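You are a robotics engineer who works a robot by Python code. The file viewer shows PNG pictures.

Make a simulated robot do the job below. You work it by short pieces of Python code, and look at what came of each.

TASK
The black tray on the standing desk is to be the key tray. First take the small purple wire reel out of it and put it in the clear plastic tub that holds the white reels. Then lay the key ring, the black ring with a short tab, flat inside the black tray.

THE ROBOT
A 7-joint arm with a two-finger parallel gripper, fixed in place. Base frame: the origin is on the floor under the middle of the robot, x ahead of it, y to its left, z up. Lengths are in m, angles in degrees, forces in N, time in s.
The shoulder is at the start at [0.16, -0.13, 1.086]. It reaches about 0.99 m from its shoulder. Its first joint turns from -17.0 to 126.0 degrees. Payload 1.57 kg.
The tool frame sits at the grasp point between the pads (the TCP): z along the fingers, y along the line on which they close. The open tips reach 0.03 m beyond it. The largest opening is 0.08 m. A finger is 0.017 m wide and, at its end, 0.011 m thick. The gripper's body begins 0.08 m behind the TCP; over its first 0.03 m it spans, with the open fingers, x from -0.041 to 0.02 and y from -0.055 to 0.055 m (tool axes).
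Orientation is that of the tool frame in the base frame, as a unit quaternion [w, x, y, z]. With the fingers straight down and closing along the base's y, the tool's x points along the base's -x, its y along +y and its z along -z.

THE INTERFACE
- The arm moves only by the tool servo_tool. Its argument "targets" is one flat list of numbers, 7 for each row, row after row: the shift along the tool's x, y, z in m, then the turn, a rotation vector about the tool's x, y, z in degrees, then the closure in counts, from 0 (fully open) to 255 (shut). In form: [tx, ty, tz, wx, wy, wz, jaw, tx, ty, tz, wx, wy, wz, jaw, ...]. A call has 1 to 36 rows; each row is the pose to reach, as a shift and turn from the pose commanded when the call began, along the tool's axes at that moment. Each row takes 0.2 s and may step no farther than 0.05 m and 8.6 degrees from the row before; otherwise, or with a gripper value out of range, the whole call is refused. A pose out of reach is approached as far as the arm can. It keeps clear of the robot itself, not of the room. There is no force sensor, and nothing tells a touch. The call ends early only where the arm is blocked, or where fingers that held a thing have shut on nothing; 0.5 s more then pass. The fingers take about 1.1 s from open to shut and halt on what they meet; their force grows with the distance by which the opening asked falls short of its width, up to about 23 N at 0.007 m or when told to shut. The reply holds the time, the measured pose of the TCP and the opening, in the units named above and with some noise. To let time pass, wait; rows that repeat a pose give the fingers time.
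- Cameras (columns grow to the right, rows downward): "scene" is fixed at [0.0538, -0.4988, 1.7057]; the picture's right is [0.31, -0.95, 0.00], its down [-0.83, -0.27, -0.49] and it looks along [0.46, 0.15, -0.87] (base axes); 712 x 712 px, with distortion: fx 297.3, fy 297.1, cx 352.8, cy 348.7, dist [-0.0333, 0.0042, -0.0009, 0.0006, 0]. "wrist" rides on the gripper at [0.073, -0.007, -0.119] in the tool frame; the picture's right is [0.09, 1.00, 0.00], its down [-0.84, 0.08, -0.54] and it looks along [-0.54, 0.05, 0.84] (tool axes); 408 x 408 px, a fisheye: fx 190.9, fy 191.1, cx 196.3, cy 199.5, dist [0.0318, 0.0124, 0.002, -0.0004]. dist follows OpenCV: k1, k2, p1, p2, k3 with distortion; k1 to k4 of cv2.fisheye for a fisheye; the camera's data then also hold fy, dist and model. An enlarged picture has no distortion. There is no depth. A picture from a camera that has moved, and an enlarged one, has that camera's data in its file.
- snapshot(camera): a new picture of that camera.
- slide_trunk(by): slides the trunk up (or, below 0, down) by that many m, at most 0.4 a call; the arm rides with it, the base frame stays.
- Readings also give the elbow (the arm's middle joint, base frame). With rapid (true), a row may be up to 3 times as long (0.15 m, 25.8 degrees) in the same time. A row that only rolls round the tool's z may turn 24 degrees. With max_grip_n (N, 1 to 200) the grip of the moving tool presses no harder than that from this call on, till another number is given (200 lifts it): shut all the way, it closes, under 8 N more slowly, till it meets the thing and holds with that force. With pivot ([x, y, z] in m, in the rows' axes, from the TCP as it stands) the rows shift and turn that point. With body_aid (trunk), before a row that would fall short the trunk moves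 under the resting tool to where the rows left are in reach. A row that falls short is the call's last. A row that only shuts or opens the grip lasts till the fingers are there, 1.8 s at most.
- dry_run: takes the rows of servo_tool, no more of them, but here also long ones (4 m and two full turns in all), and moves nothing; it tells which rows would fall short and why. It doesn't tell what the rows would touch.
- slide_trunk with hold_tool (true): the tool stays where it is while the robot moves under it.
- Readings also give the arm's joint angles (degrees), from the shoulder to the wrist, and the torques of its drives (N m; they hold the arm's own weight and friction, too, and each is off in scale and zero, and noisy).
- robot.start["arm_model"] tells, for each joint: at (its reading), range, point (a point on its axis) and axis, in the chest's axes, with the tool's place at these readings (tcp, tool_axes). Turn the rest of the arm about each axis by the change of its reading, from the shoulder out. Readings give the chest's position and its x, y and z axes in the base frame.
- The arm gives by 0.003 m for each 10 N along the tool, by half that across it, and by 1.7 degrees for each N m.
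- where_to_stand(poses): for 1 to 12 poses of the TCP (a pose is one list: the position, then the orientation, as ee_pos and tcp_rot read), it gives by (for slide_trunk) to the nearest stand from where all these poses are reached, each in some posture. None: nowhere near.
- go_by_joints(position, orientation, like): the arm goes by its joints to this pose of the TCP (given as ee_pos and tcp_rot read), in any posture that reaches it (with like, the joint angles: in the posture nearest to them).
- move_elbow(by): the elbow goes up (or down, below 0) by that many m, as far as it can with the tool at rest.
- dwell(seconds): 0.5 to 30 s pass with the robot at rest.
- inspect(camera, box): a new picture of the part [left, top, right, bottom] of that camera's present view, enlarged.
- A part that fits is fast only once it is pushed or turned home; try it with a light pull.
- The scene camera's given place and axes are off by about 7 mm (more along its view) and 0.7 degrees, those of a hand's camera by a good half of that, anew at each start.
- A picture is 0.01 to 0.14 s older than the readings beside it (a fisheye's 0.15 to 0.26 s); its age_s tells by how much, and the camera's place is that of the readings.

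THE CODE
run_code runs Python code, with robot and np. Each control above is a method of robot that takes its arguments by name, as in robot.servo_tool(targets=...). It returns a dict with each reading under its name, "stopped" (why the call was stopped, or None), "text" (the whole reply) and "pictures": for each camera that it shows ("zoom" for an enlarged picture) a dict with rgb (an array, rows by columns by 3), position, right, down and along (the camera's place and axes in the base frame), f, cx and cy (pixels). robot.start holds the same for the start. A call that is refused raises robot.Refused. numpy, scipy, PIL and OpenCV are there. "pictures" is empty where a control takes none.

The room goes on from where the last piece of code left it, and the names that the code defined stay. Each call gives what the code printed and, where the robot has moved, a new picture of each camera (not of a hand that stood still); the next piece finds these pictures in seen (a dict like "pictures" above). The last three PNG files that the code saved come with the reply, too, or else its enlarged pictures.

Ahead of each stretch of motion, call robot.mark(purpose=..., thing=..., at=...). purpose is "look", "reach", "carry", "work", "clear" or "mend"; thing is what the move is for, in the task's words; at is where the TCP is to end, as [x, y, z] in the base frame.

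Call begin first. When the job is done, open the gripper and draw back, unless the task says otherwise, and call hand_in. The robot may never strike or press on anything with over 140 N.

Request:
begin()

```text
The code runs in /workdir/runs/start0.
t: 0.0
ee_pos: [0.5125, -0.0258, 1.2729]
tcp_rot: [-0.001, 0.001, 1.0, 0.0]
width: 0.0803
joint angles: [34.4, -6.6, 45.8, 99.5, 4.7, 85.1, 10.8]
joint torques: [0.16, -3.36, -0.82, -11.3, 0.0, 0.13, 0.0]
elbow: [0.1605, -0.0964, 1.4895]
trunk travel left (down, up): [-0.661, 0.129]
chest position: [0.1604, 0.0006, 1.0863]
chest axes: [[1.0, -0.0002, -0.0003], [0.0002, 1.0, -0.0003], [0.0003, 0.0003, 1.0]]
at 0 s; pictures: scene, wrist
```

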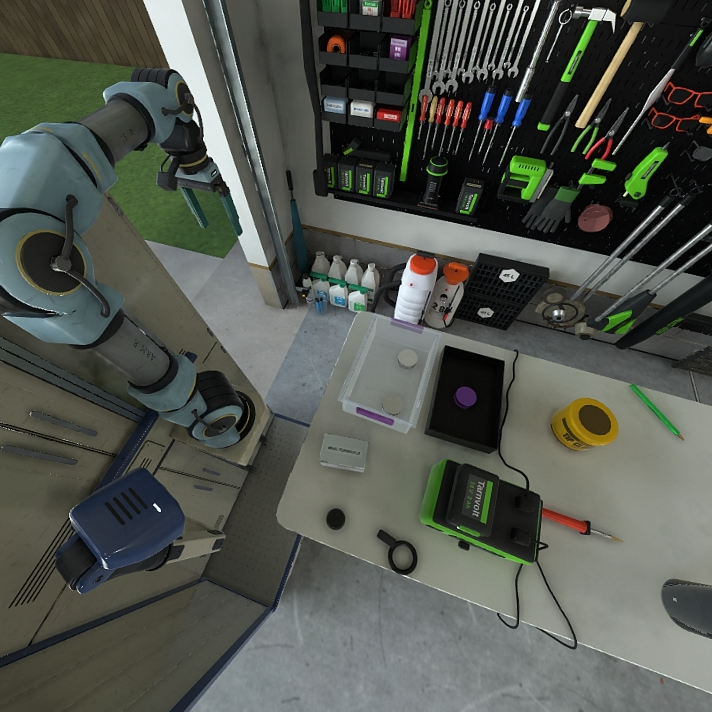

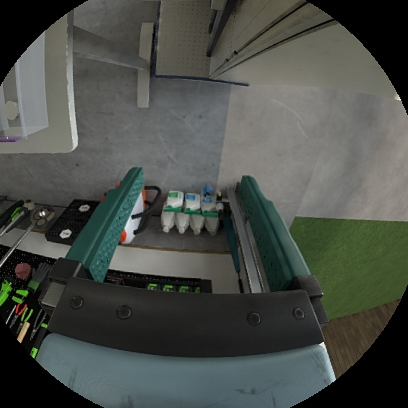

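```python
import json
print({k:v for k,v in robot.start.items() if k not in('pictures',)})
from PIL import Image
Z={}
for n,b in dict(tray=[330,300,520,490],ring=[310,470,450,610],all=[260,280,660,680]).items():
    r=robot.inspect(camera='scene',box=b)
    Z[n]=r['pictures']['zoom']
    print({k:v for k,v in Z[n].items() if k!='rgb'},Z[n]['rgb'].shape)
    Image.fromarray(Z[n]['rgb']).save(n+'.png')
for c,p in robot.start['pictures'].items(): print(c,{k:v for k,v in p.items() if k!='rgb'})
```

```text
{'stopped': None, 'text': 't: 0.0\nee_pos: [0.5125, -0.0258, 1.2729]\ntcp_rot: [-0.001, 0.001, 1.0, 0.0]\nwidth: 0.0803\njoint angles: [34.4, -6.6, 45.8, 99.5, 4.7, 85.1, 10.8]\njoint torques: [0.16, -3.36, -0.82, -11.3, 0.0, 0.13, 0.0]\nelbow: [0.1605, -0.0964, 1.4895]\ntrunk travel left (down, up): [-0.661, 0.129]\nchest position: [0.1604, 0.0006, 1.0863]\nchest axes: [[1.0, -0.0002, -0.0003], [0.0002, 1.0, -0.0003], [0.0003, 0.0003, 1.0]]', 't': 0.0, 'ee_pos': [0.5125, -0.0258, 1.2729], 'tcp_rot': [-0.001, 0.001, 1.0, 0.0], 'width': 0.0803, 'joint angles': [34.4, -6.6, 45.8, 99.5, 4.7, 85.1, 10.8], 'joint torques': [0.16, -3.36, -0.82, -11.3, 0.0, 0.13, 0.0], 'elbow': [0.1605, -0.0964, 1.4895], 'trunk travel left (down, up)': [-0.661, 0.129], 'chest position': [0.1604, 0.0006, 1.0863], 'chest axes': [[1.0, -0.0002, -0.0003], [0.0002, 1.0, -0.0003], [0.0003, 0.0003, 1.0]], 'arm_model': {'at': [34.43, -6.6, 45.8, 99.51, 4.74, 85.14, 10.79], 'range': [[-15.0, 124.0], [-18.0, 155.0], [-147.0, 147.0], [2.0, 147.0], [-164.0, 164.0], [-115.0, 115.0], [-172.0, 172.0]], 'point': [[-0.0003, -0.1303, -0.0996], [-0.0004, -0.1303, 0.0004], [-0.0119, -0.1225, 0.1204], [-0.0006, -0.0964, 0.4037], [0.114, -0.0714, 0.4328], [0.3517, -0.0261, 0.4122], [0.3517, -0.0261, 0.3422]], 'axis':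 [[0.0003, 0.0003, -1.0], [0.5655, 0.8248, 0.0004], [-0.0951, 0.0647, 0.9934], [-0.1932, 0.9777, -0.0822], [0.9788, 0.1863, -0.0848], [-0.187, 0.9824, 0.0001], [-0.0001, 0.0001, -1.0]], 'slides': [False, False, False, False, False, False, False], 'tcp': [0.3517, -0.0261, 0.1872], 'tool_axes': [[-1.0, 0.0002, 0.0001], [0.0002, 1.0, 0.0001], [-0.0001, 0.0001, -1.0]]}}
{'position': array([ 0.0538, -0.4988,  1.7057]), 'right': array([ 0.3133, -0.9497,  0.    ]), 'down': array([-0.8288, -0.2734, -0.4882]), 'along': array([ 0.4636,  0.1529, -0.8727]), 'f': 1095.3, 'cx': 85.1, 'cy': 181.0, 'age_s': 0.095} (712, 712, 3)
{'position': array([ 0.0538, -0.4988,  1.7057]), 'right': array([ 0.3133, -0.9497,  0.    ]), 'down': array([-0.8288, -0.2734, -0.4882]), 'along': array([ 0.4636,  0.1529, -0.8727]), 'f': 1438.0, 'cx': 221.0, 'cy': -591.5, 'age_s': 0.095} (712, 712, 3)
{'position': array([ 0.0538, -0.4988,  1.7057]), 'right': array([ 0.3133, -0.9497,  0.    ]), 'down': array([-0.8288, -0.2734, -0.4882]), 'along': array([ 0.4636,  0.1529, -0.8727]), 'f': 499.4, 'cx': 163.6, 'cy': 118.7, 'age_s': 0.095} (712, 712, 3)
scene {'position': array([ 0.0538, -0.4988,  1.7057]), 'right': array([ 0.3133, -0.9497,  0.    ]), 'down': array([-0.8288, -0.2734, -0.4882]), 'along': array([ 0.4636,  0.1529, -0.8727]), 'f': 297.3, 'cx': 352.8, 'cy': 348.7, 'fy': 297.1, 'dist': array([-0.0333,  0.0042, -0.0009,  0.0006,  0.    ]), 'model': 'radial', 'age_s': 0.095}
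wrist {'position': array([ 0.4393, -0.0315,  1.3922]), 'right': array([-9.100e-02,  9.959e-01, -9.000e-04]), 'down': array([0.8368, 0.0769, 0.542 ]), 'along': array([ 0.5399,  0.0485, -0.8403]), 'f': 190.9, 'cx': 196.3, 'cy': 199.5, 'fy': 191.1, 'dist': array([ 0.0318,  0.0124,  0.002 , -0.0004]), 'model': 'fisheye', 'age_s': 0.188}
at 0 s; pictures: tray.png, ring.png, all.png
```

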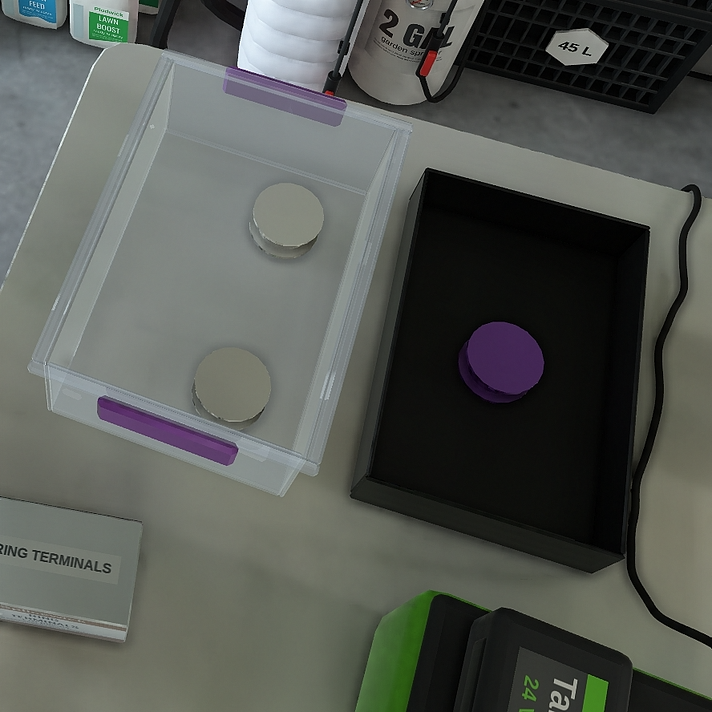

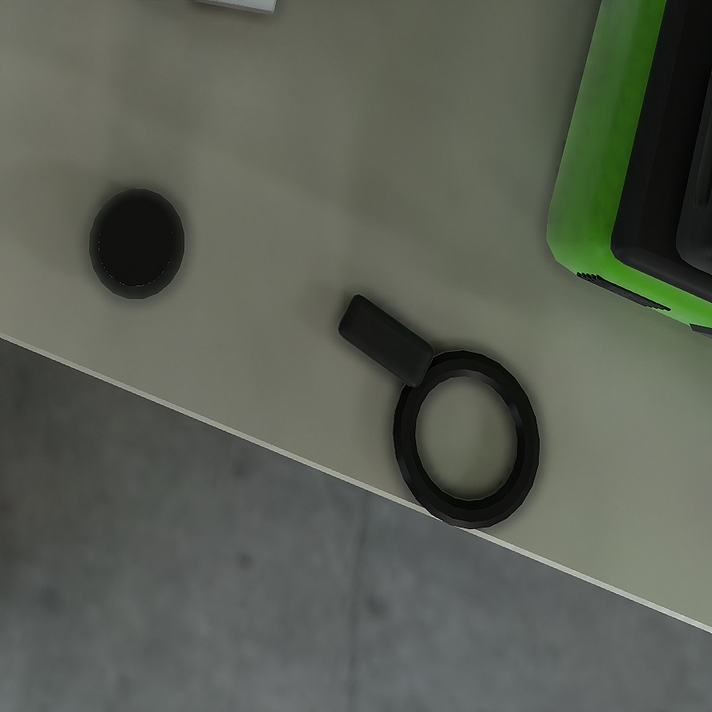

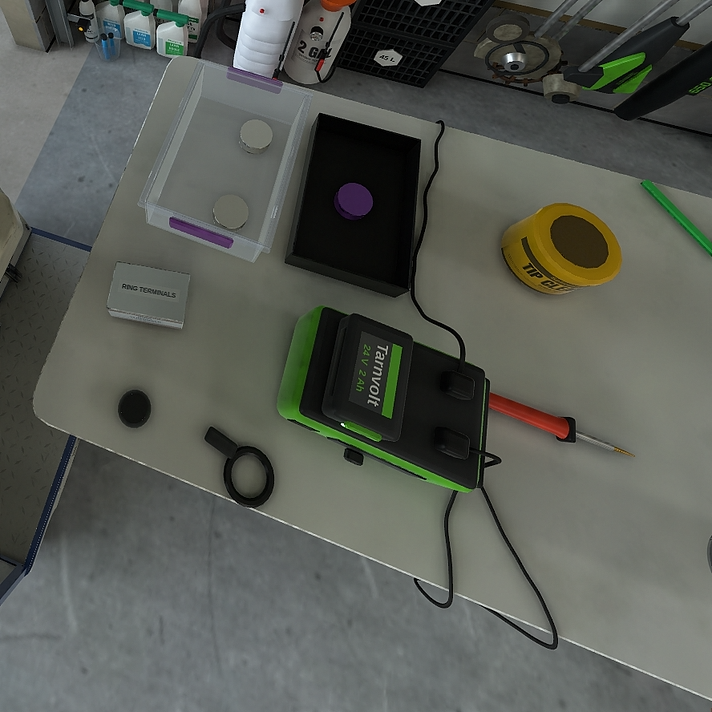

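```python
for n,c,b in [('w0','wrist',[0,50,120,170]),('tub','scene',[330,300,450,420]),('reel','scene',[440,372,490,422])]:
    r=robot.inspect(camera=c,box=b)
    Z[n]=r['pictures']['zoom']
    print({k:v for k,v in Z[n].items() if k!='rgb'},Z[n]['rgb'].shape)
    Image.fromarray(Z[n]['rgb']).save(n+'.png')
```

```text
{'position': array([ 0.4393, -0.0315,  1.3922]), 'right': array([-9.100e-02,  9.959e-01, -9.000e-04]), 'down': array([0.8368, 0.0769, 0.542 ]), 'along': array([ 0.5399,  0.0485, -0.8403]), 'f': 206.0, 'cx': 441.5, 'cy': 441.5, 'age_s': 0.188} (408, 408, 3)
{'position': array([ 0.0538, -0.4988,  1.7057]), 'right': array([ 0.3133, -0.9497,  0.    ]), 'down': array([-0.8288, -0.2734, -0.4882]), 'along': array([ 0.4636,  0.1529, -0.8727]), 'f': 1754.1, 'cx': 135.2, 'cy': 288.4, 'age_s': 0.095} (712, 712, 3)
{'position': array([ 0.0538, -0.4988,  1.7057]), 'right': array([ 0.3133, -0.9497,  0.    ]), 'down': array([-0.8288, -0.2734, -0.4882]), 'along': array([ 0.4636,  0.1529, -0.8727]), 'f': 4148.9, 'cx': -1219.8, 'cy': -324.5, 'age_s': 0.095} (712, 712, 3)
at 0 s; pictures: w0.png, tub.png, reel.png
```

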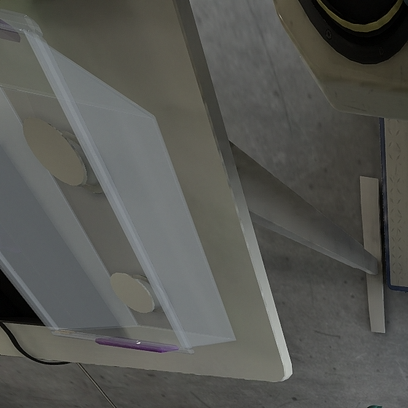

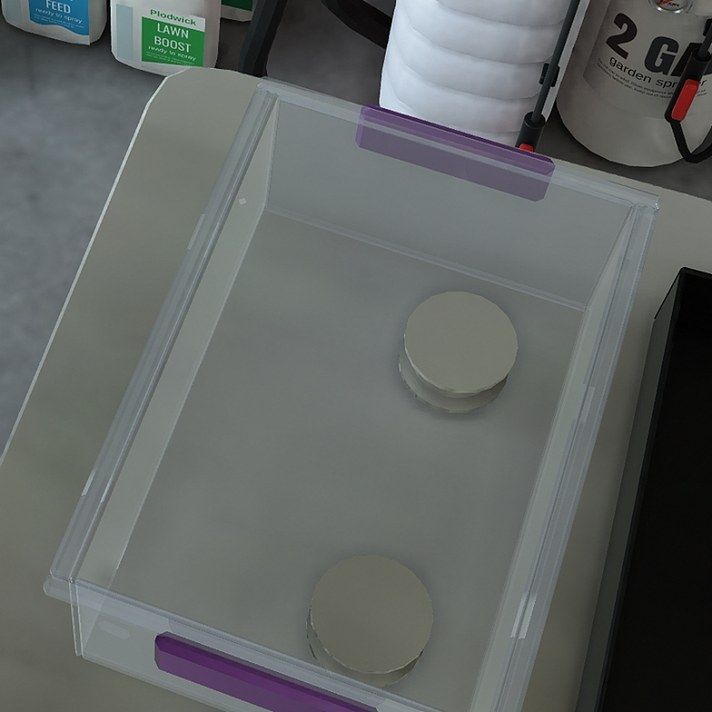

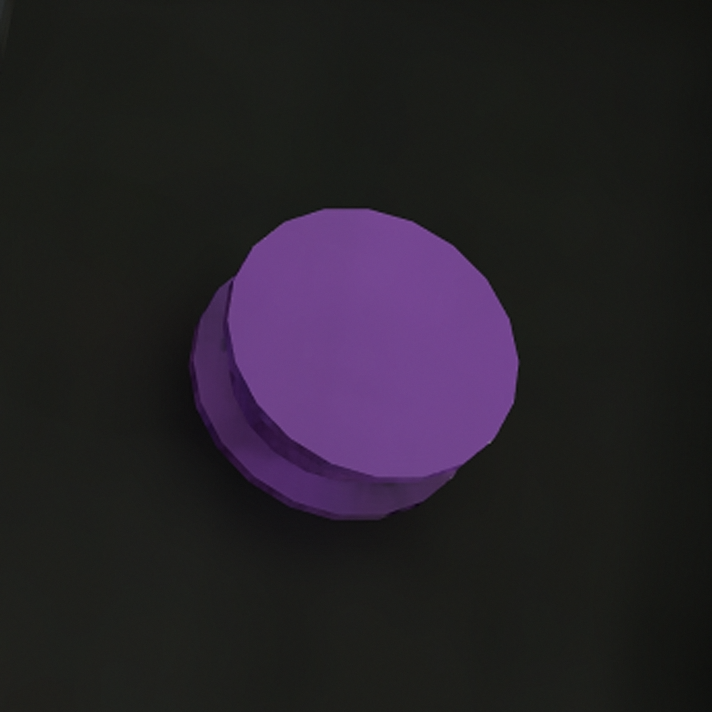

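```python
import cv2
from scipy.spatial.transform import Rotation as Rot, Slerp
def ray(p,u,v):
    if 'model' in p and p.get('dist') is not None:
        K=np.array([[p['f'],0,p['cx']],[0,p['fy'],p['cy']],[0,0,1.]])
        pt=np.array([[[u,v]]],float)
        if p['model']=='fisheye': x,y=cv2.fisheye.undistortPoints(pt,K,np.array(p['dist']))[0,0]
        else: x,y=cv2.undistortPoints(pt,K,np.array(p['dist']))[0,0]
    else: x,y=(u-p['cx'])/p['f'],(v-p['cy'])/p['f']
    d=p['along']+x*p['right']+y*p['down']
    return np.array(p['position']),d/np.linalg.norm(d)
def tri(*obs):
    A=np.zeros((3,3));b=np.zeros(3);rs=[ray(*o) for o in obs]
    for o,d in rs:
        M=np.eye(3)-np.outer(d,d);A+=M;b+=M@o
    X=np.linalg.solve(A,b)
    return X.round(4),[round(float(np.linalg.norm(np.cross(X-o,d))),4) for o,d in rs]
def onz(p,u,v,z):
    o,d=ray(p,u,v);return (o+d*(z-o[2])/d[2])
def proj(p,X):
    d=np.array(X)-p['position'];c=np.array([d@p['right'],d@p['down'],d@p['along']])
    if 'model' in p:
        K=np.array([[p['f'],0,p['cx']],[0,p['fy'],p['cy']],[0,0,1.]])
        if p['model']=='fisheye': return cv2.fisheye.projectPoints(c.reshape(1,1,3),np.zeros(3),np.zeros(3),K,np.array(p['dist']))[0][0,0]
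        return cv2.projectPoints(c.reshape(1,1,3),np.zeros(3),np.zeros(3),K,np.array(p['dist']))[0][0,0]
    return np.array([p['cx']+p['f']*c[0]/c[2],p['cy']+p['f']*c[1]/c[2]])
np.set_printoptions(precision=4,suppress=True)
print('far reel',tri((Z['tub'],461,342),(Z['w0'],132,292)))
print('near reel',tri((Z['tub'],372,613),(Z['w0'],54,152)))
print('tub top far left',tri((Z['tub'],262,82),(Z['w0'],189,351)))
print('tub bot far left',tri((Z['tub'],266,208),(Z['w0'],233,341)))
print('tub bot near left',tri((Z['tub'],80,655),(Z['w0'],154,116)))
print('desk corner',tri((Z['tub'],175,73),(Z['w0'],283,379)))
```

```text
far reel (array([ 0.4599, -0.5257,  0.9851]), [0.0028, 0.0028])
near reel (array([ 0.3195, -0.5194,  0.9865]), [0.0026, 0.0026])
tub top far left (array([ 0.5248, -0.4066,  1.0542]), [0.0038, 0.0038])
tub bot far left (array([ 0.5213, -0.4175,  0.9596]), [0.0062, 0.0062])
tub bot near left (array([ 0.2704, -0.4037,  0.9592]), [0.002, 0.002])
desk corner (array([ 0.5875, -0.3482,  0.9577]), [0.0059, 0.0059])
at 0 s; pictures: none, as the robot has not moved
```

```python
zd=0.96
for z in (0.985,):
    P=np.array([onz(Z['reel'],u,v,z) for u,v in [(325,209),(369,209),(413,222),(455,247),(488,280),(510,320),(519,362),(514,404),(493,441),(461,465),(420,478),(375,477),(329,463),(288,437),(255,402),(234,361),(227,319),(234,278),(254,245),(285,221)]])
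    print(P.mean(0),np.linalg.norm(P-P.mean(0),axis=1))
print('bottom flange',[onz(Z['reel'],u,v,0.964) for u,v in [(190,360),(355,520),(243,471)]])
print('tray bottom near',onz(Z['tray'],351,496,zd),onz(Z['tray'],592,573,zd))
for z in (1.0,1.01,1.02): print(z,[onz(Z['tray'],u,v,z) for u,v in [(366,476),(624,558),(650,227),(427,168)]])
print('tub top',[onz(Z['tray'],u,v,1.054) for u,v in [(28,367),(317,470),(412,121),(163,52)]])
print('ring',[onz(Z['ring'],u,v,0.965) for u,v in [(393,435),(540,440),(465,350),(468,528),(466,438),(357,294),(338,330),(435,348),(416,387)]])
def ortho(p,z,x0,x1,y0,y1,res):
    xs=np.arange(x1,x0,-res);ys=np.arange(y1,y0,-res)
    X,Y=np.meshgrid(xs,ys,indexing='ij')
    D=np.stack([X,Y,np.full_like(X,z)],-1)-p['position']
    c=np.stack([D@p['right'],D@p['down'],D@p['along']],-1)
    if 'model' in p:
        K=np.array([[p['f'],0,p['cx']],[0,p['fy'],p['cy']],[0,0,1.]])
        f=cv2.fisheye.projectPoints if p['model']=='fisheye' else cv2.projectPoints
        uv=f(c.reshape(-1,1,3),np.zeros(3),np.zeros(3),K,np.array(p['dist']))[0].reshape(X.shape+(2,))
    else: uv=np.stack([p['cx']+p['f']*c[...,0]/c[...,2],p['cy']+p['f']*c[...,1]/c[...,2]],-1)
    return cv2.remap(p['rgb'],uv[...,0].astype('f4'),uv[...,1].astype('f4'),cv2.INTER_CUBIC)
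Image.fromarray(ortho(Z['all'],0.96,-0.1,0.65,-1.05,-0.3,0.001)).save('o.png')
r=robot.inspect(camera='scene',box=[368,520,428,580]);Z['ring2']=r['pictures']['zoom']
def gam(a,g=0.5): return (255*(a/255.)**g).astype('u1')
Image.fromarray(gam(Z['ring2']['rgb'])).save('r2.png')
Image.fromarray(gam(ortho(Z['ring2'],0.967,-0.06,0.09,-0.68,-0.53,0.0002))).save('r3.png')
```

```text
[ 0.3955 -0.6923  0.985 ] [0.026  0.0261 0.0261 0.0261 0.0263 0.0263 0.0263 0.0264 0.0263 0.0262
 0.0262 0.0261 0.0261 0.0261 0.0262 0.0262 0.0261 0.0262 0.0262 0.0262]
bottom flange [array([ 0.391, -0.666,  0.964]), array([ 0.3695, -0.6996,  0.964 ]), array([ 0.3725, -0.6787,  0.964 ])]
tray bottom near [ 0.2756 -0.6138  0.96  ] [ 0.2759 -0.7725  0.96  ]
1.0 [array([ 0.2792, -0.6143,  1.    ]), array([ 0.2792, -0.7758,  1.    ]), array([ 0.5202, -0.7741,  1.    ]), array([ 0.5188, -0.613 ,  1.    ])]
1.01 [array([ 0.276 , -0.6126,  1.01  ]), array([ 0.276 , -0.7718,  1.01  ]), array([ 0.5136, -0.7702,  1.01  ]), array([ 0.5122, -0.6114,  1.01  ])]
1.02 [array([ 0.2728, -0.611 ,  1.02  ]), array([ 0.2729, -0.7679,  1.02  ]), array([ 0.507 , -0.7663,  1.02  ]), array([ 0.5056, -0.6098,  1.02  ])]
tub top [array([ 0.2628, -0.3924,  1.054 ]), array([ 0.2563, -0.5771,  1.054 ]), array([ 0.518 , -0.5878,  1.054 ]), array([ 0.5203, -0.4048,  1.054 ])]
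ring [array([-0.0011, -0.5933,  0.965 ]), array([ 0.0166, -0.6526,  0.965 ]), array([ 0.0377, -0.6151,  0.965 ]), array([-0.0218, -0.6307,  0.965 ]), array([ 0.0075, -0.6228,  0.965 ]), array([ 0.043 , -0.5653,  0.965 ]), array([ 0.0275, -0.561 ,  0.965 ]), array([ 0.0344, -0.6026,  0.965 ]), array([ 0.0182, -0.5983,  0.965 ])]
at 0 s; pictures: o.png, r2.png, r3.png
```

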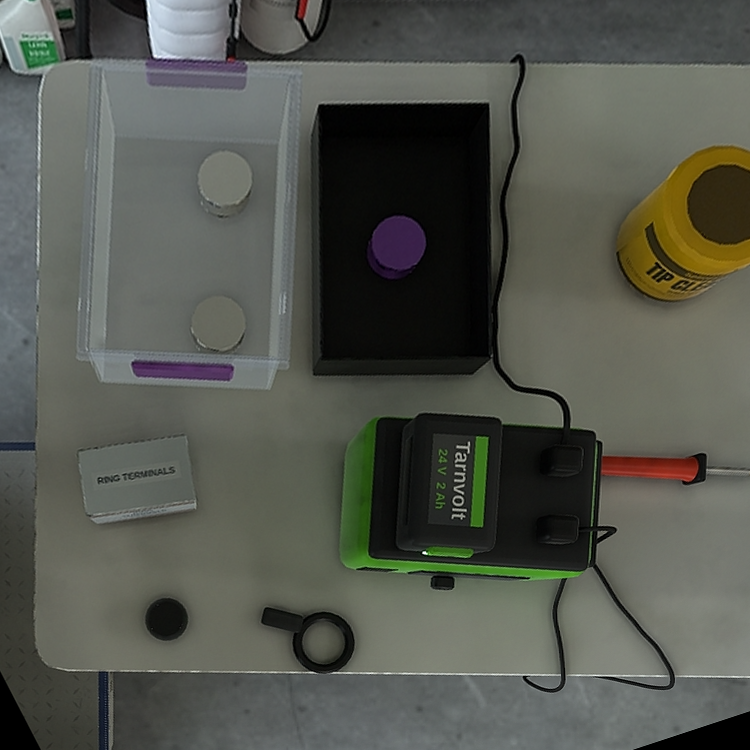

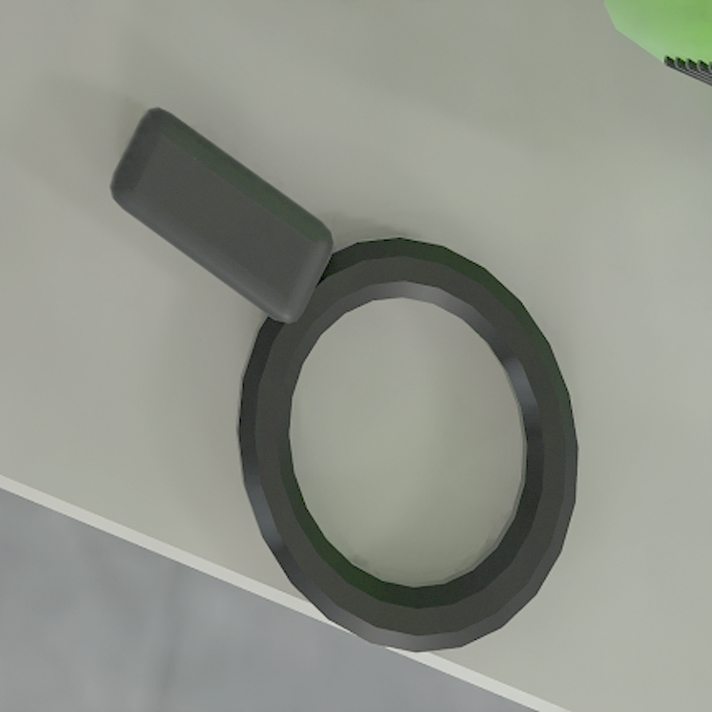

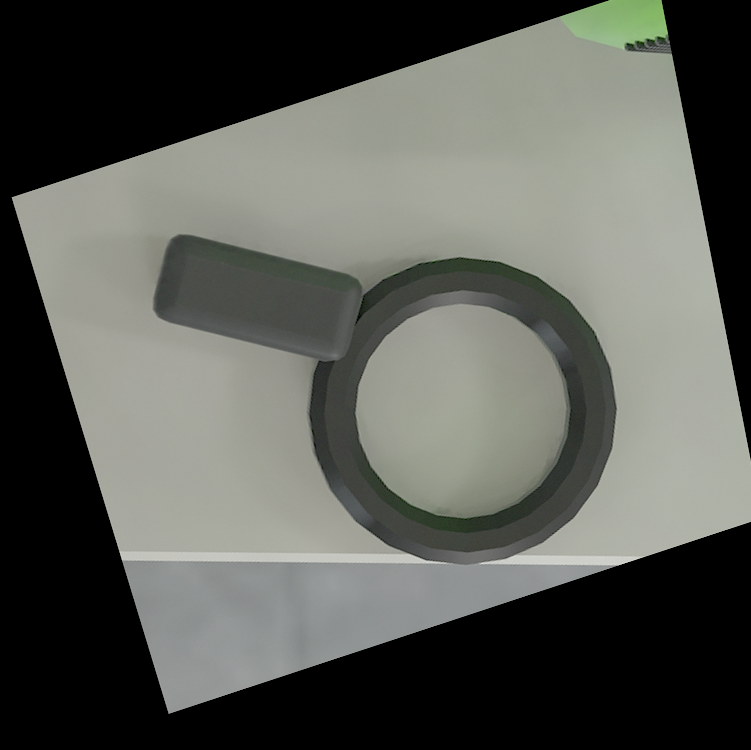

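```python
from scipy.interpolate import CubicSpline, PchipInterpolator
def q2R(q): return Rot.from_quat([q[1],q[2],q[3],q[0]])
def R2q(R): x,y,z,w=R.as_quat(); return [float(w),float(x),float(y),float(z)]
R0=q2R([0,0,1,0])
def Ryaw(a): return Rot.from_euler('z',a,degrees=True)*R0
cmd=dict(p=np.array(robot.start['ee_pos']),yaw=0.0,jaw=0)
def jaw_of(w): return float(np.clip(255*(1-w/0.08),0,255))
def plan(wps,v=0.035,w=7.0,start=None,nmin=3):
    """wps: list of (pos,yaw,jaw); smooth path with eased ends"""
    s=start or cmd
    A=np.array([list(s['p'])+[s['yaw'],s['jaw']]]+[list(p)+[y,j] for p,y,j in wps],float)
    d=np.maximum(np.linalg.norm(np.diff(A[:,:3],axis=0),axis=1)/v,np.abs(np.diff(A[:,3]))/w)+1e-6
    t=np.r_[0,np.cumsum(d)];f=PchipInterpolator(t,A)
    n=max(nmin,int(np.ceil(t[-1]))+2)
    while True:
        k=np.arange(n);sp=np.minimum(1,np.minimum((k+0.7)/2.5,(n-k-0.4)/3.0));u=np.cumsum(sp)/sp.sum()*t[-1]
        B=f(u);D=np.diff(np.vstack([A[0],B]),axis=0)
        if np.linalg.norm(D[:,:3],axis=1).max()<min(0.049,v*1.25) and np.abs(D[:,3]).max()<8.4: break
        n+=1
    return B
def rows_of(B):
    Rc=Ryaw(cmd['yaw']);out=[]
    for b in B:
        out+=list(Rc.inv().apply(b[:3]-cmd['p']))+list((Rc.inv()*Ryaw(b[3])).as_rotvec(degrees=True))+[int(round(b[4]))]
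    return [float(x) for x in out]
def run(B,**kw):
    global last
    last=robot.servo_tool(targets=rows_of(B),**kw)
    cmd.update(p=np.array(B[-1][:3]),yaw=B[-1][3],jaw=B[-1][4])
    print(last['text'],'\nstopped',last['stopped'],'cmd',cmd)
    return last
B=plan([((0.46,-0.40,1.22),-50,0),((0.395,-0.685,1.10),-90,0)],v=0.042)
print(len(B));print(robot.dry_run(targets=rows_of(B))['text'])
L=np.array([[0.46,-0.4,1.22,-50,0],[0.395,-0.69,1.1,-90,0],[0.395,-0.69,0.995,-90,0],[0.395,-0.69,1.12,-90,0],[0.39,-0.46,1.12,-90,0],[0.39,-0.46,0.995,-90,0],[0.39,-0.46,1.13,-90,0],[0.008,-0.62,1.13,-118,0],[0.008,-0.62,0.99,-118,0],[0.008,-0.62,1.15,-118,0],[0.39,-0.69,1.15,-118,0],[0.39,-0.69,0.995,-118,0]])
print(robot.dry_run(targets=rows_of(L))['text'])
print(robot.where_to_stand(poses=[[float(x) for x in l[:3]]+R2q(Ryaw(l[3])) for l in L])['text'])
```

```text
19
every row is in reach
every row is in reach
by: 0.1
at 0 s; pictures: scene, wrist
```

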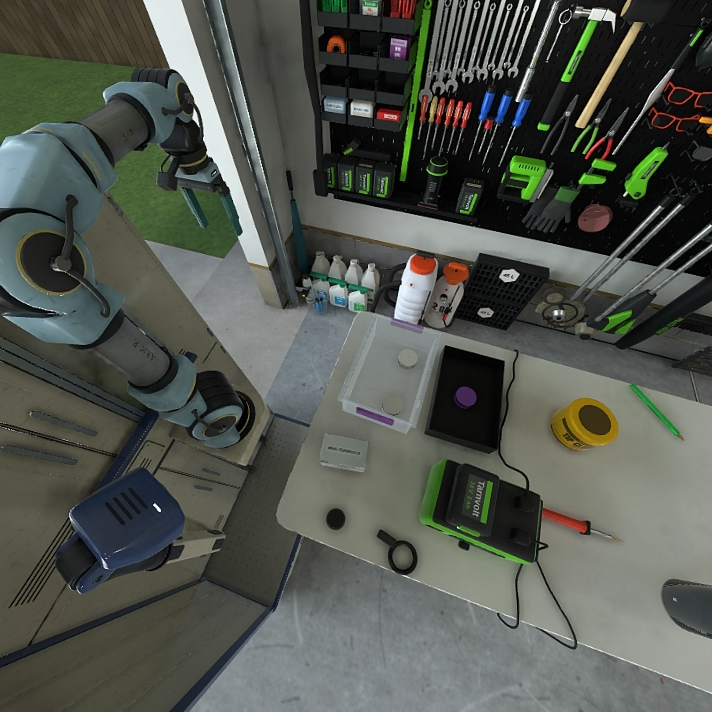

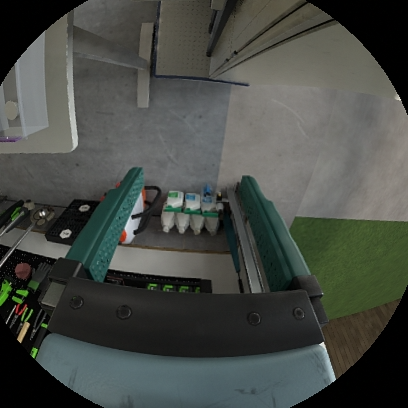

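```python
S0=seen['scene']
B=plan([((0.45,-0.40,1.22),-52,0),((0.395,-0.69,1.09),-90,0)],v=0.042)
robot.mark(purpose='reach',thing='small purple wire reel',at=[0.395,-0.69,1.09])
run(B);
```

```text
t: 4.8
ee_pos: [0.3967, -0.6915, 1.0904]
tcp_rot: [-0.002, 0.707, 0.708, -0.002]
width: 0.0803
joint angles: [68.3, 34.0, 2.1, 75.5, -1.5, 70.7, 23.9]
joint torques: [-0.09, -16.24, 0.43, -11.34, 0.05, 0.12, -0.02]
elbow: [0.2579, -0.3679, 1.3999]
joints allow a turn about the tool's z of: [180.0, -230.0]
trunk travel left (down, up): [-0.661, 0.129]
chest position: [0.1607, 0.0002, 1.0871]
chest axes: [[1.0, -0.0001, -0.0003], [0.0001, 1.0, 0.0005], [0.0003, -0.0005, 1.0]] 
stopped None cmd {'p': array([ 0.395, -0.69 ,  1.09 ]), 'yaw': np.float64(-89.99999999999999), 'jaw': np.float64(0.0)}
at 5 s; pictures: scene, wrist
```

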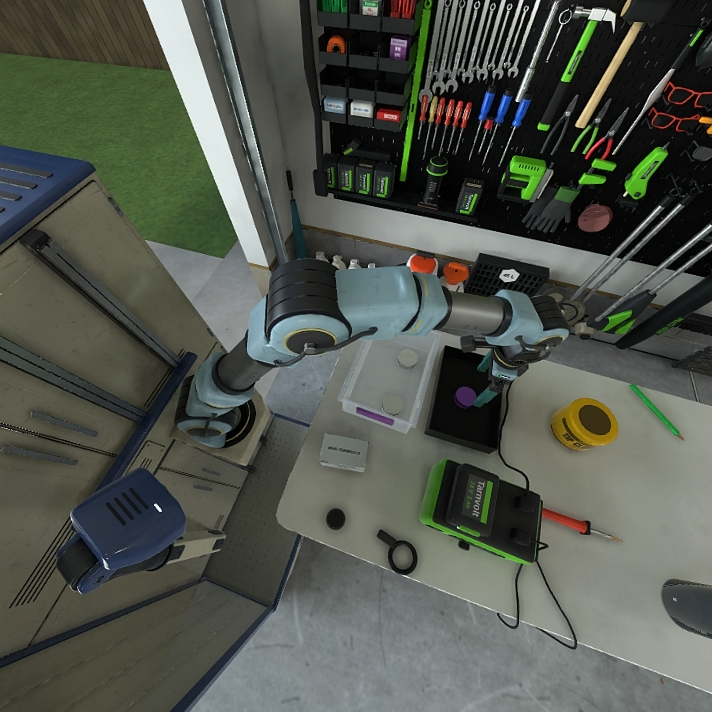

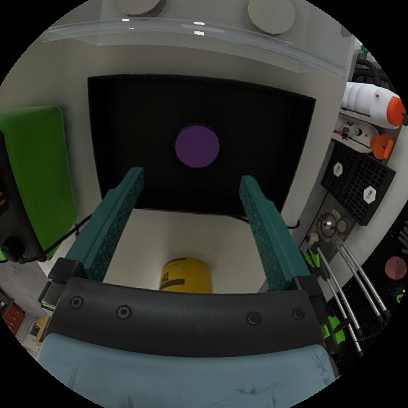

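```python
W1=seen['wrist']
def zoom(n,c,b,g=0.6,s=1):
    r=robot.inspect(camera=c,box=b);Z[n]=r['pictures']['zoom']
    im=gam(Z[n]['rgb'],g)
    if s!=1: im=cv2.resize(im,None,fx=s,fy=s,interpolation=cv2.INTER_CUBIC)
    Image.fromarray(im).save(n+'.png');print(n,{k:v for k,v in Z[n].items() if k!='rgb'})
zoom('w1','wrist',[120,90,270,240],s=2)
zoom('w1b','wrist',[70,0,330,260],s=2)
zoom('s1','scene',[420,335,540,455])
```

```text
w1 {'position': array([ 0.3907, -0.6153,  1.2104]), 'right': array([ 0.9957,  0.0929, -0.006 ]), 'down': array([ 0.0813, -0.8371,  0.541 ]), 'along': array([ 0.0453, -0.5392, -0.841 ]), 'f': 443.9, 'cx': 207.7, 'cy': 302.7, 'age_s': 0.197}
w1b {'position': array([ 0.3907, -0.6153,  1.2104]), 'right': array([ 0.9957,  0.0929, -0.006 ]), 'down': array([ 0.0813, -0.8371,  0.541 ]), 'along': array([ 0.0453, -0.5392, -0.841 ]), 'f': 95.1, 'cx': 203.8, 'cy': 203.8, 'age_s': 0.197}
s1 {'position': array([ 0.0538, -0.4988,  1.7057]), 'right': array([ 0.3133, -0.9497,  0.    ]), 'down': array([-0.8288, -0.2734, -0.4882]), 'along': array([ 0.4636,  0.1529, -0.8727]), 'f': 1719.9, 'cx': -389.2, 'cy': 82.3, 'age_s': 0.103}
at 5 s; pictures: w1.png, w1b.png, s1.png
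```

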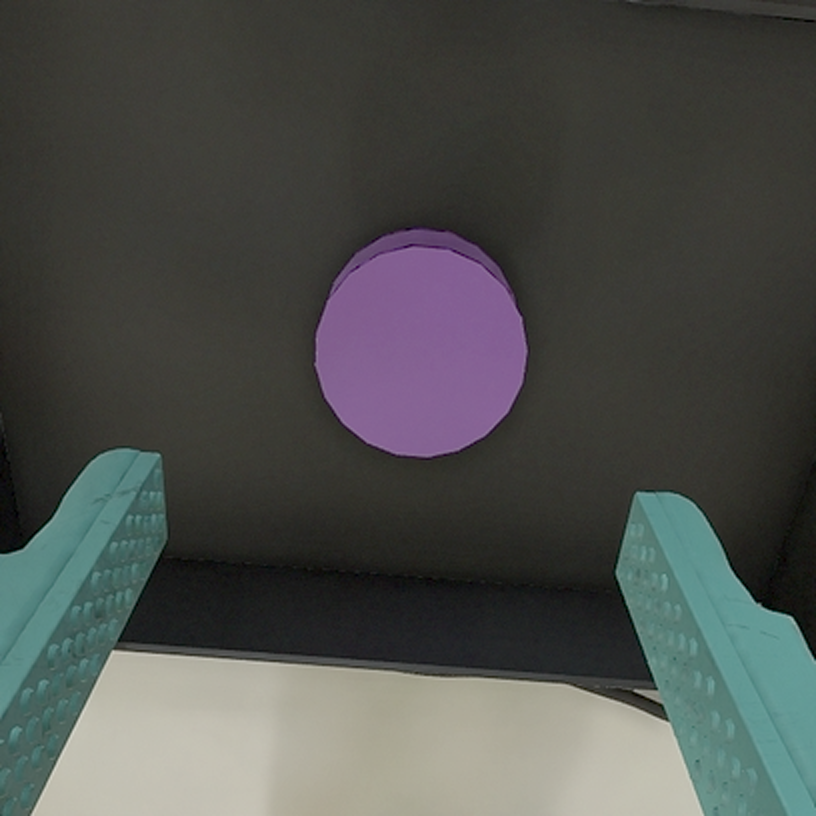

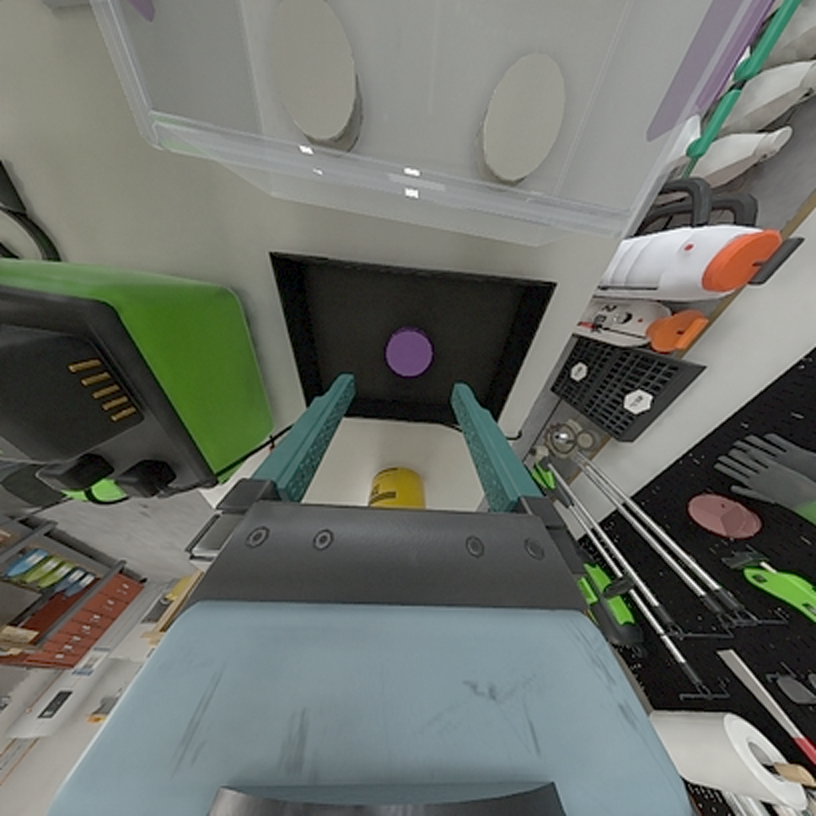

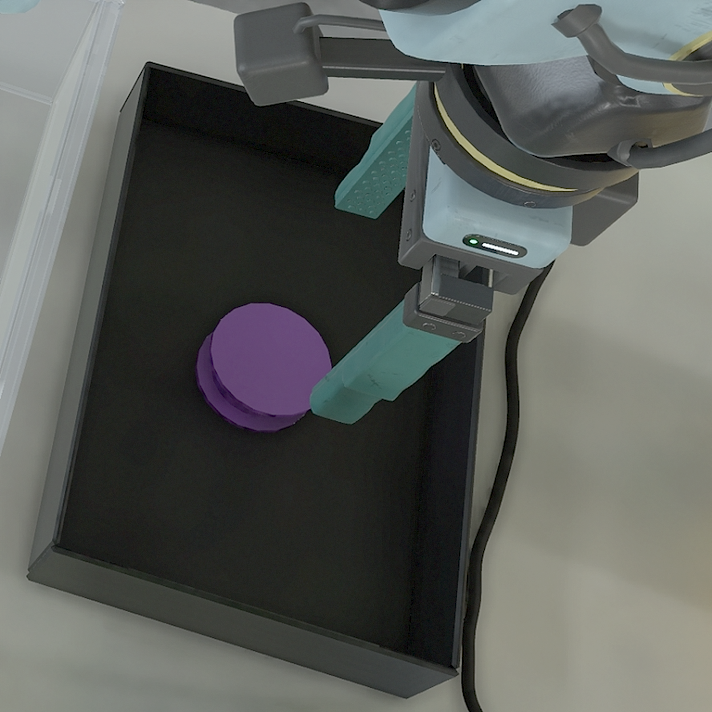

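```python
h=lambda u,v:((u+.5)/2-.5,(v+.5)/2-.5)
print('tip far +y',tri((Z['w1'],*h(637,492)),(Z['s1'],335,208)))
print('tip far -y',tri((Z['w1'],*h(616,572)),(Z['s1'],376,218)))
print('reel',tri((Z['w1'],*h(421,354)),(Z['reel'],373,343)))
for a,b in [((270,252),(366,476)),((556,283),(427,168)),((498,427),(650,227))]:
    print('tray rim',tri((Z['w1b'],*h(*a)),(Z['tray'],*b)))
print('white far',tri((W1,272,13),(Z['tub'],461,342)),tri((W1,272,13),(Z['w0'],132,292)))
print('tub bottom near right',tri((Z['w1b'],*h(272,197)),(Z['tray'],283,496)))
for u,v in [(637,492),(616,572),(160,454),(168,535)]:
    print(onz(Z['w1'],*h(u,v),1.0604))
for z in (0.98,0.985,0.99,0.995):
    P=np.array([onz(Z['w1'],*h(u,v),z) for u,v in [(315,358),(527,348),(417,245),(426,457)]])
    print(z,P.mean(0),np.linalg.norm(P[0]-P[1]),np.linalg.norm(P[2]-P[3]),0.0524*(1.7057-z)/(1.7057-.985))
```

```text
tip far +y (array([ 0.4441, -0.6927,  1.041 ]), [0.0016, 0.0016])
tip far -y (array([ 0.4422, -0.7089,  1.046 ]), [0.001, 0.001])
reel (array([ 0.3976, -0.6901,  0.978 ]), [0.0042, 0.0042])
tray rim (array([ 0.2755, -0.6074,  1.0145]), [0.0046, 0.0046])
tray rim (array([ 0.4881, -0.6046,  1.052 ]), [0.003, 0.003])
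tray rim (array([ 0.5393, -0.7832,  0.9788]), [0.0042, 0.0042])
white far (array([ 0.4533, -0.5224,  0.9996]), [0.0044, 0.0044]) (array([ 0.4606, -0.5172,  0.9937]), [0.0012, 0.0012])
tub bottom near right (array([ 0.261 , -0.5652,  0.9676]), [0.0049, 0.0049])
[ 0.4372 -0.6825  1.0604]
[ 0.437  -0.6998  1.0604]
[ 0.3496 -0.6834  1.0604]
[ 0.35   -0.7     1.0604]
0.98 [ 0.3973 -0.6854  0.98  ] 0.05534727677518288 0.055710776138132516 0.052763535451644236
0.985 [ 0.3971 -0.6839  0.985 ] 0.05414616399794369 0.05450177491985712 0.0524
0.99 [ 0.397  -0.6824  0.99  ] 0.052945051220704496 0.05329277370158173 0.05203646454835577
0.995 [ 0.3968 -0.6809  0.995 ] 0.051743938443465254 0.05208377248330622 0.05167292909671153
at 5 s; pictures: none, as the robot has not moved
```

```python
zoom('wa','wrist',[30,0,190,160],s=2)
zoom('wb','wrist',[220,0,380,160],s=2)
zoom('wc','wrist',[270,110,400,240],s=2)
```

```text
wa {'position': array([ 0.3907, -0.6153,  1.2104]), 'right': array([ 0.9957,  0.0929, -0.006 ]), 'down': array([ 0.0813, -0.8371,  0.541 ]), 'along': array([ 0.0453, -0.5392, -0.841 ]), 'f': 193.3, 'cx': 414.3, 'cy': 414.3, 'age_s': 0.197}
wb {'position': array([ 0.3907, -0.6153,  1.2104]), 'right': array([ 0.9957,  0.0929, -0.006 ]), 'down': array([ 0.0813, -0.8371,  0.541 ]), 'along': array([ 0.0453, -0.5392, -0.841 ]), 'f': 202.2, 'cx': -25.8, 'cy': 433.4, 'age_s': 0.197}
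wc {'position': array([ 0.3907, -0.6153,  1.2104]), 'right': array([ 0.9957,  0.0929, -0.006 ]), 'down': array([ 0.0813, -0.8371,  0.541 ]), 'along': array([ 0.0453, -0.5392, -0.841 ]), 'f': 293.0, 'cx': -119.2, 'cy': 271.3, 'age_s': 0.197}
at 5 s; pictures: wa.png, wb.png, wc.png
```

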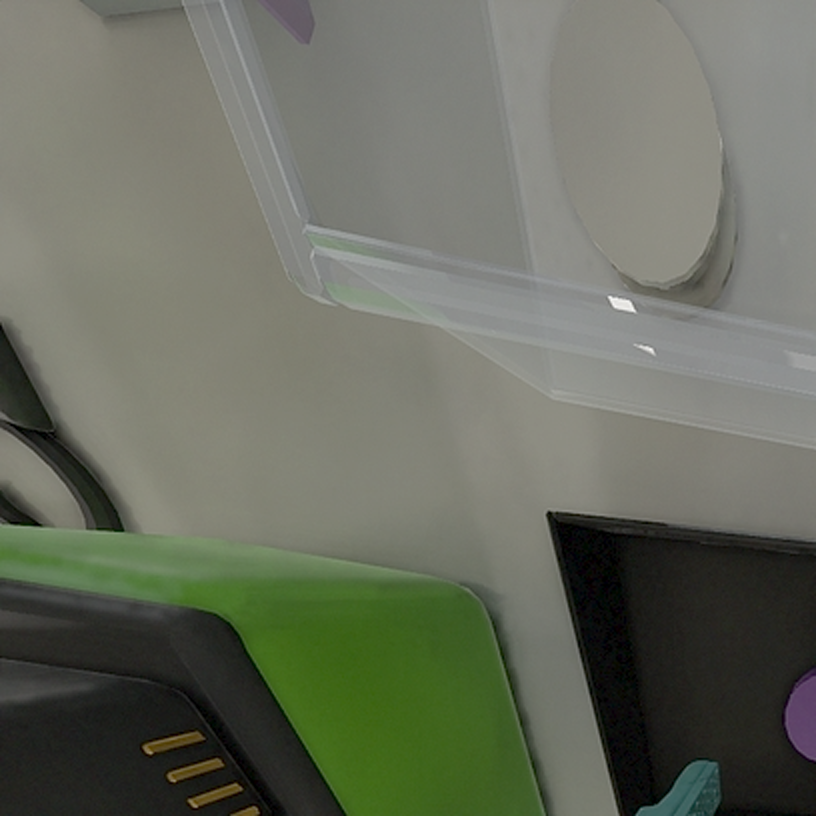

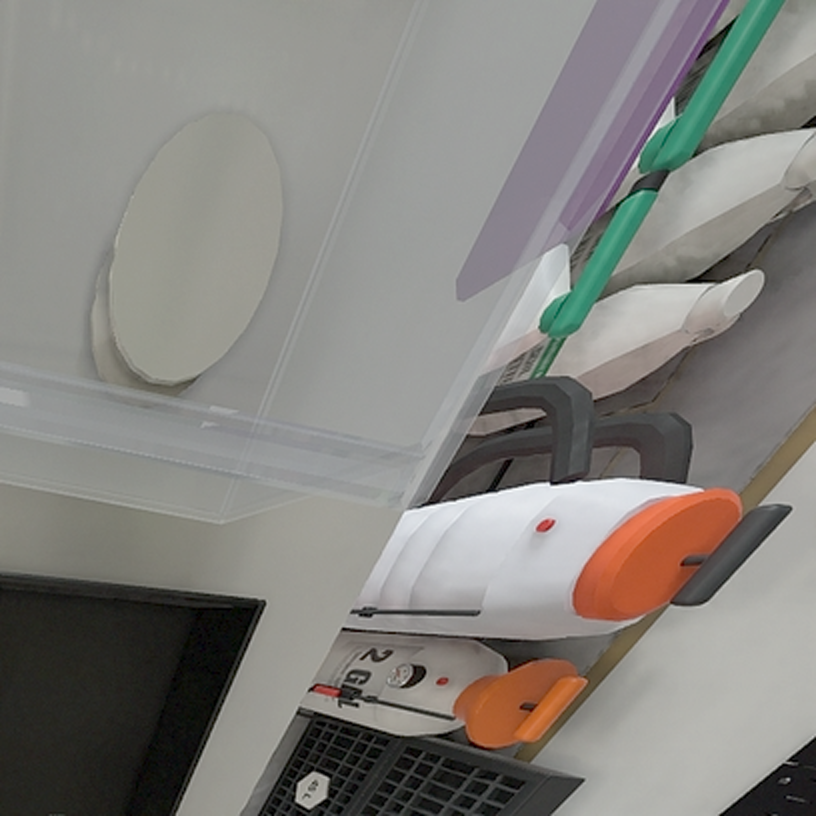

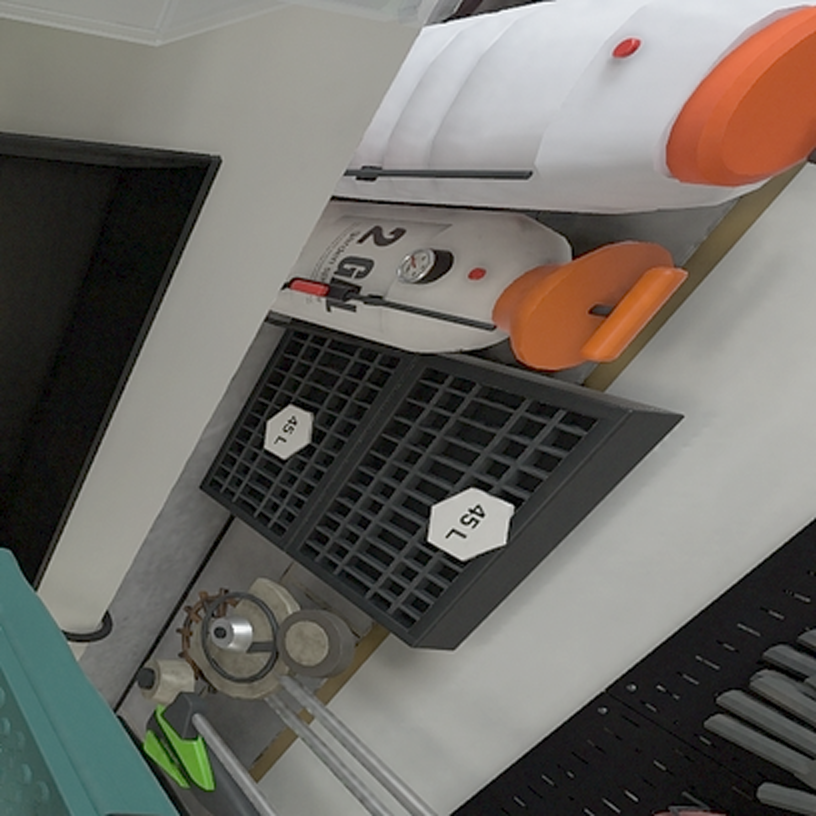

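```python
zoom('sa','scene',[455,355,515,415])
zoom('sb','scene',[390,230,560,350])
Image.fromarray(cv2.resize(gam(S0['rgb'][150:250,160:260],0.7),None,fx=8,fy=8,interpolation=cv2.INTER_CUBIC)).save('s0.png')
```

```text
sa {'position': array([ 0.0538, -0.4988,  1.7057]), 'right': array([ 0.3133, -0.9497,  0.    ]), 'down': array([-0.8288, -0.2734, -0.4882]), 'along': array([ 0.4636,  0.1529, -0.8727]), 'f': 3447.4, 'cx': -1189.5, 'cy': -70.6, 'age_s': 0.103}
sb {'position': array([ 0.0538, -0.4988,  1.7057]), 'right': array([ 0.3133, -0.9497,  0.    ]), 'down': array([-0.8288, -0.2734, -0.4882]), 'along': array([ 0.4636,  0.1529, -0.8727]), 'f': 1217.1, 'cx': -152.3, 'cy': 600.4, 'age_s': 0.103}
at 5 s; pictures: sa.png, sb.png, s0.png
```

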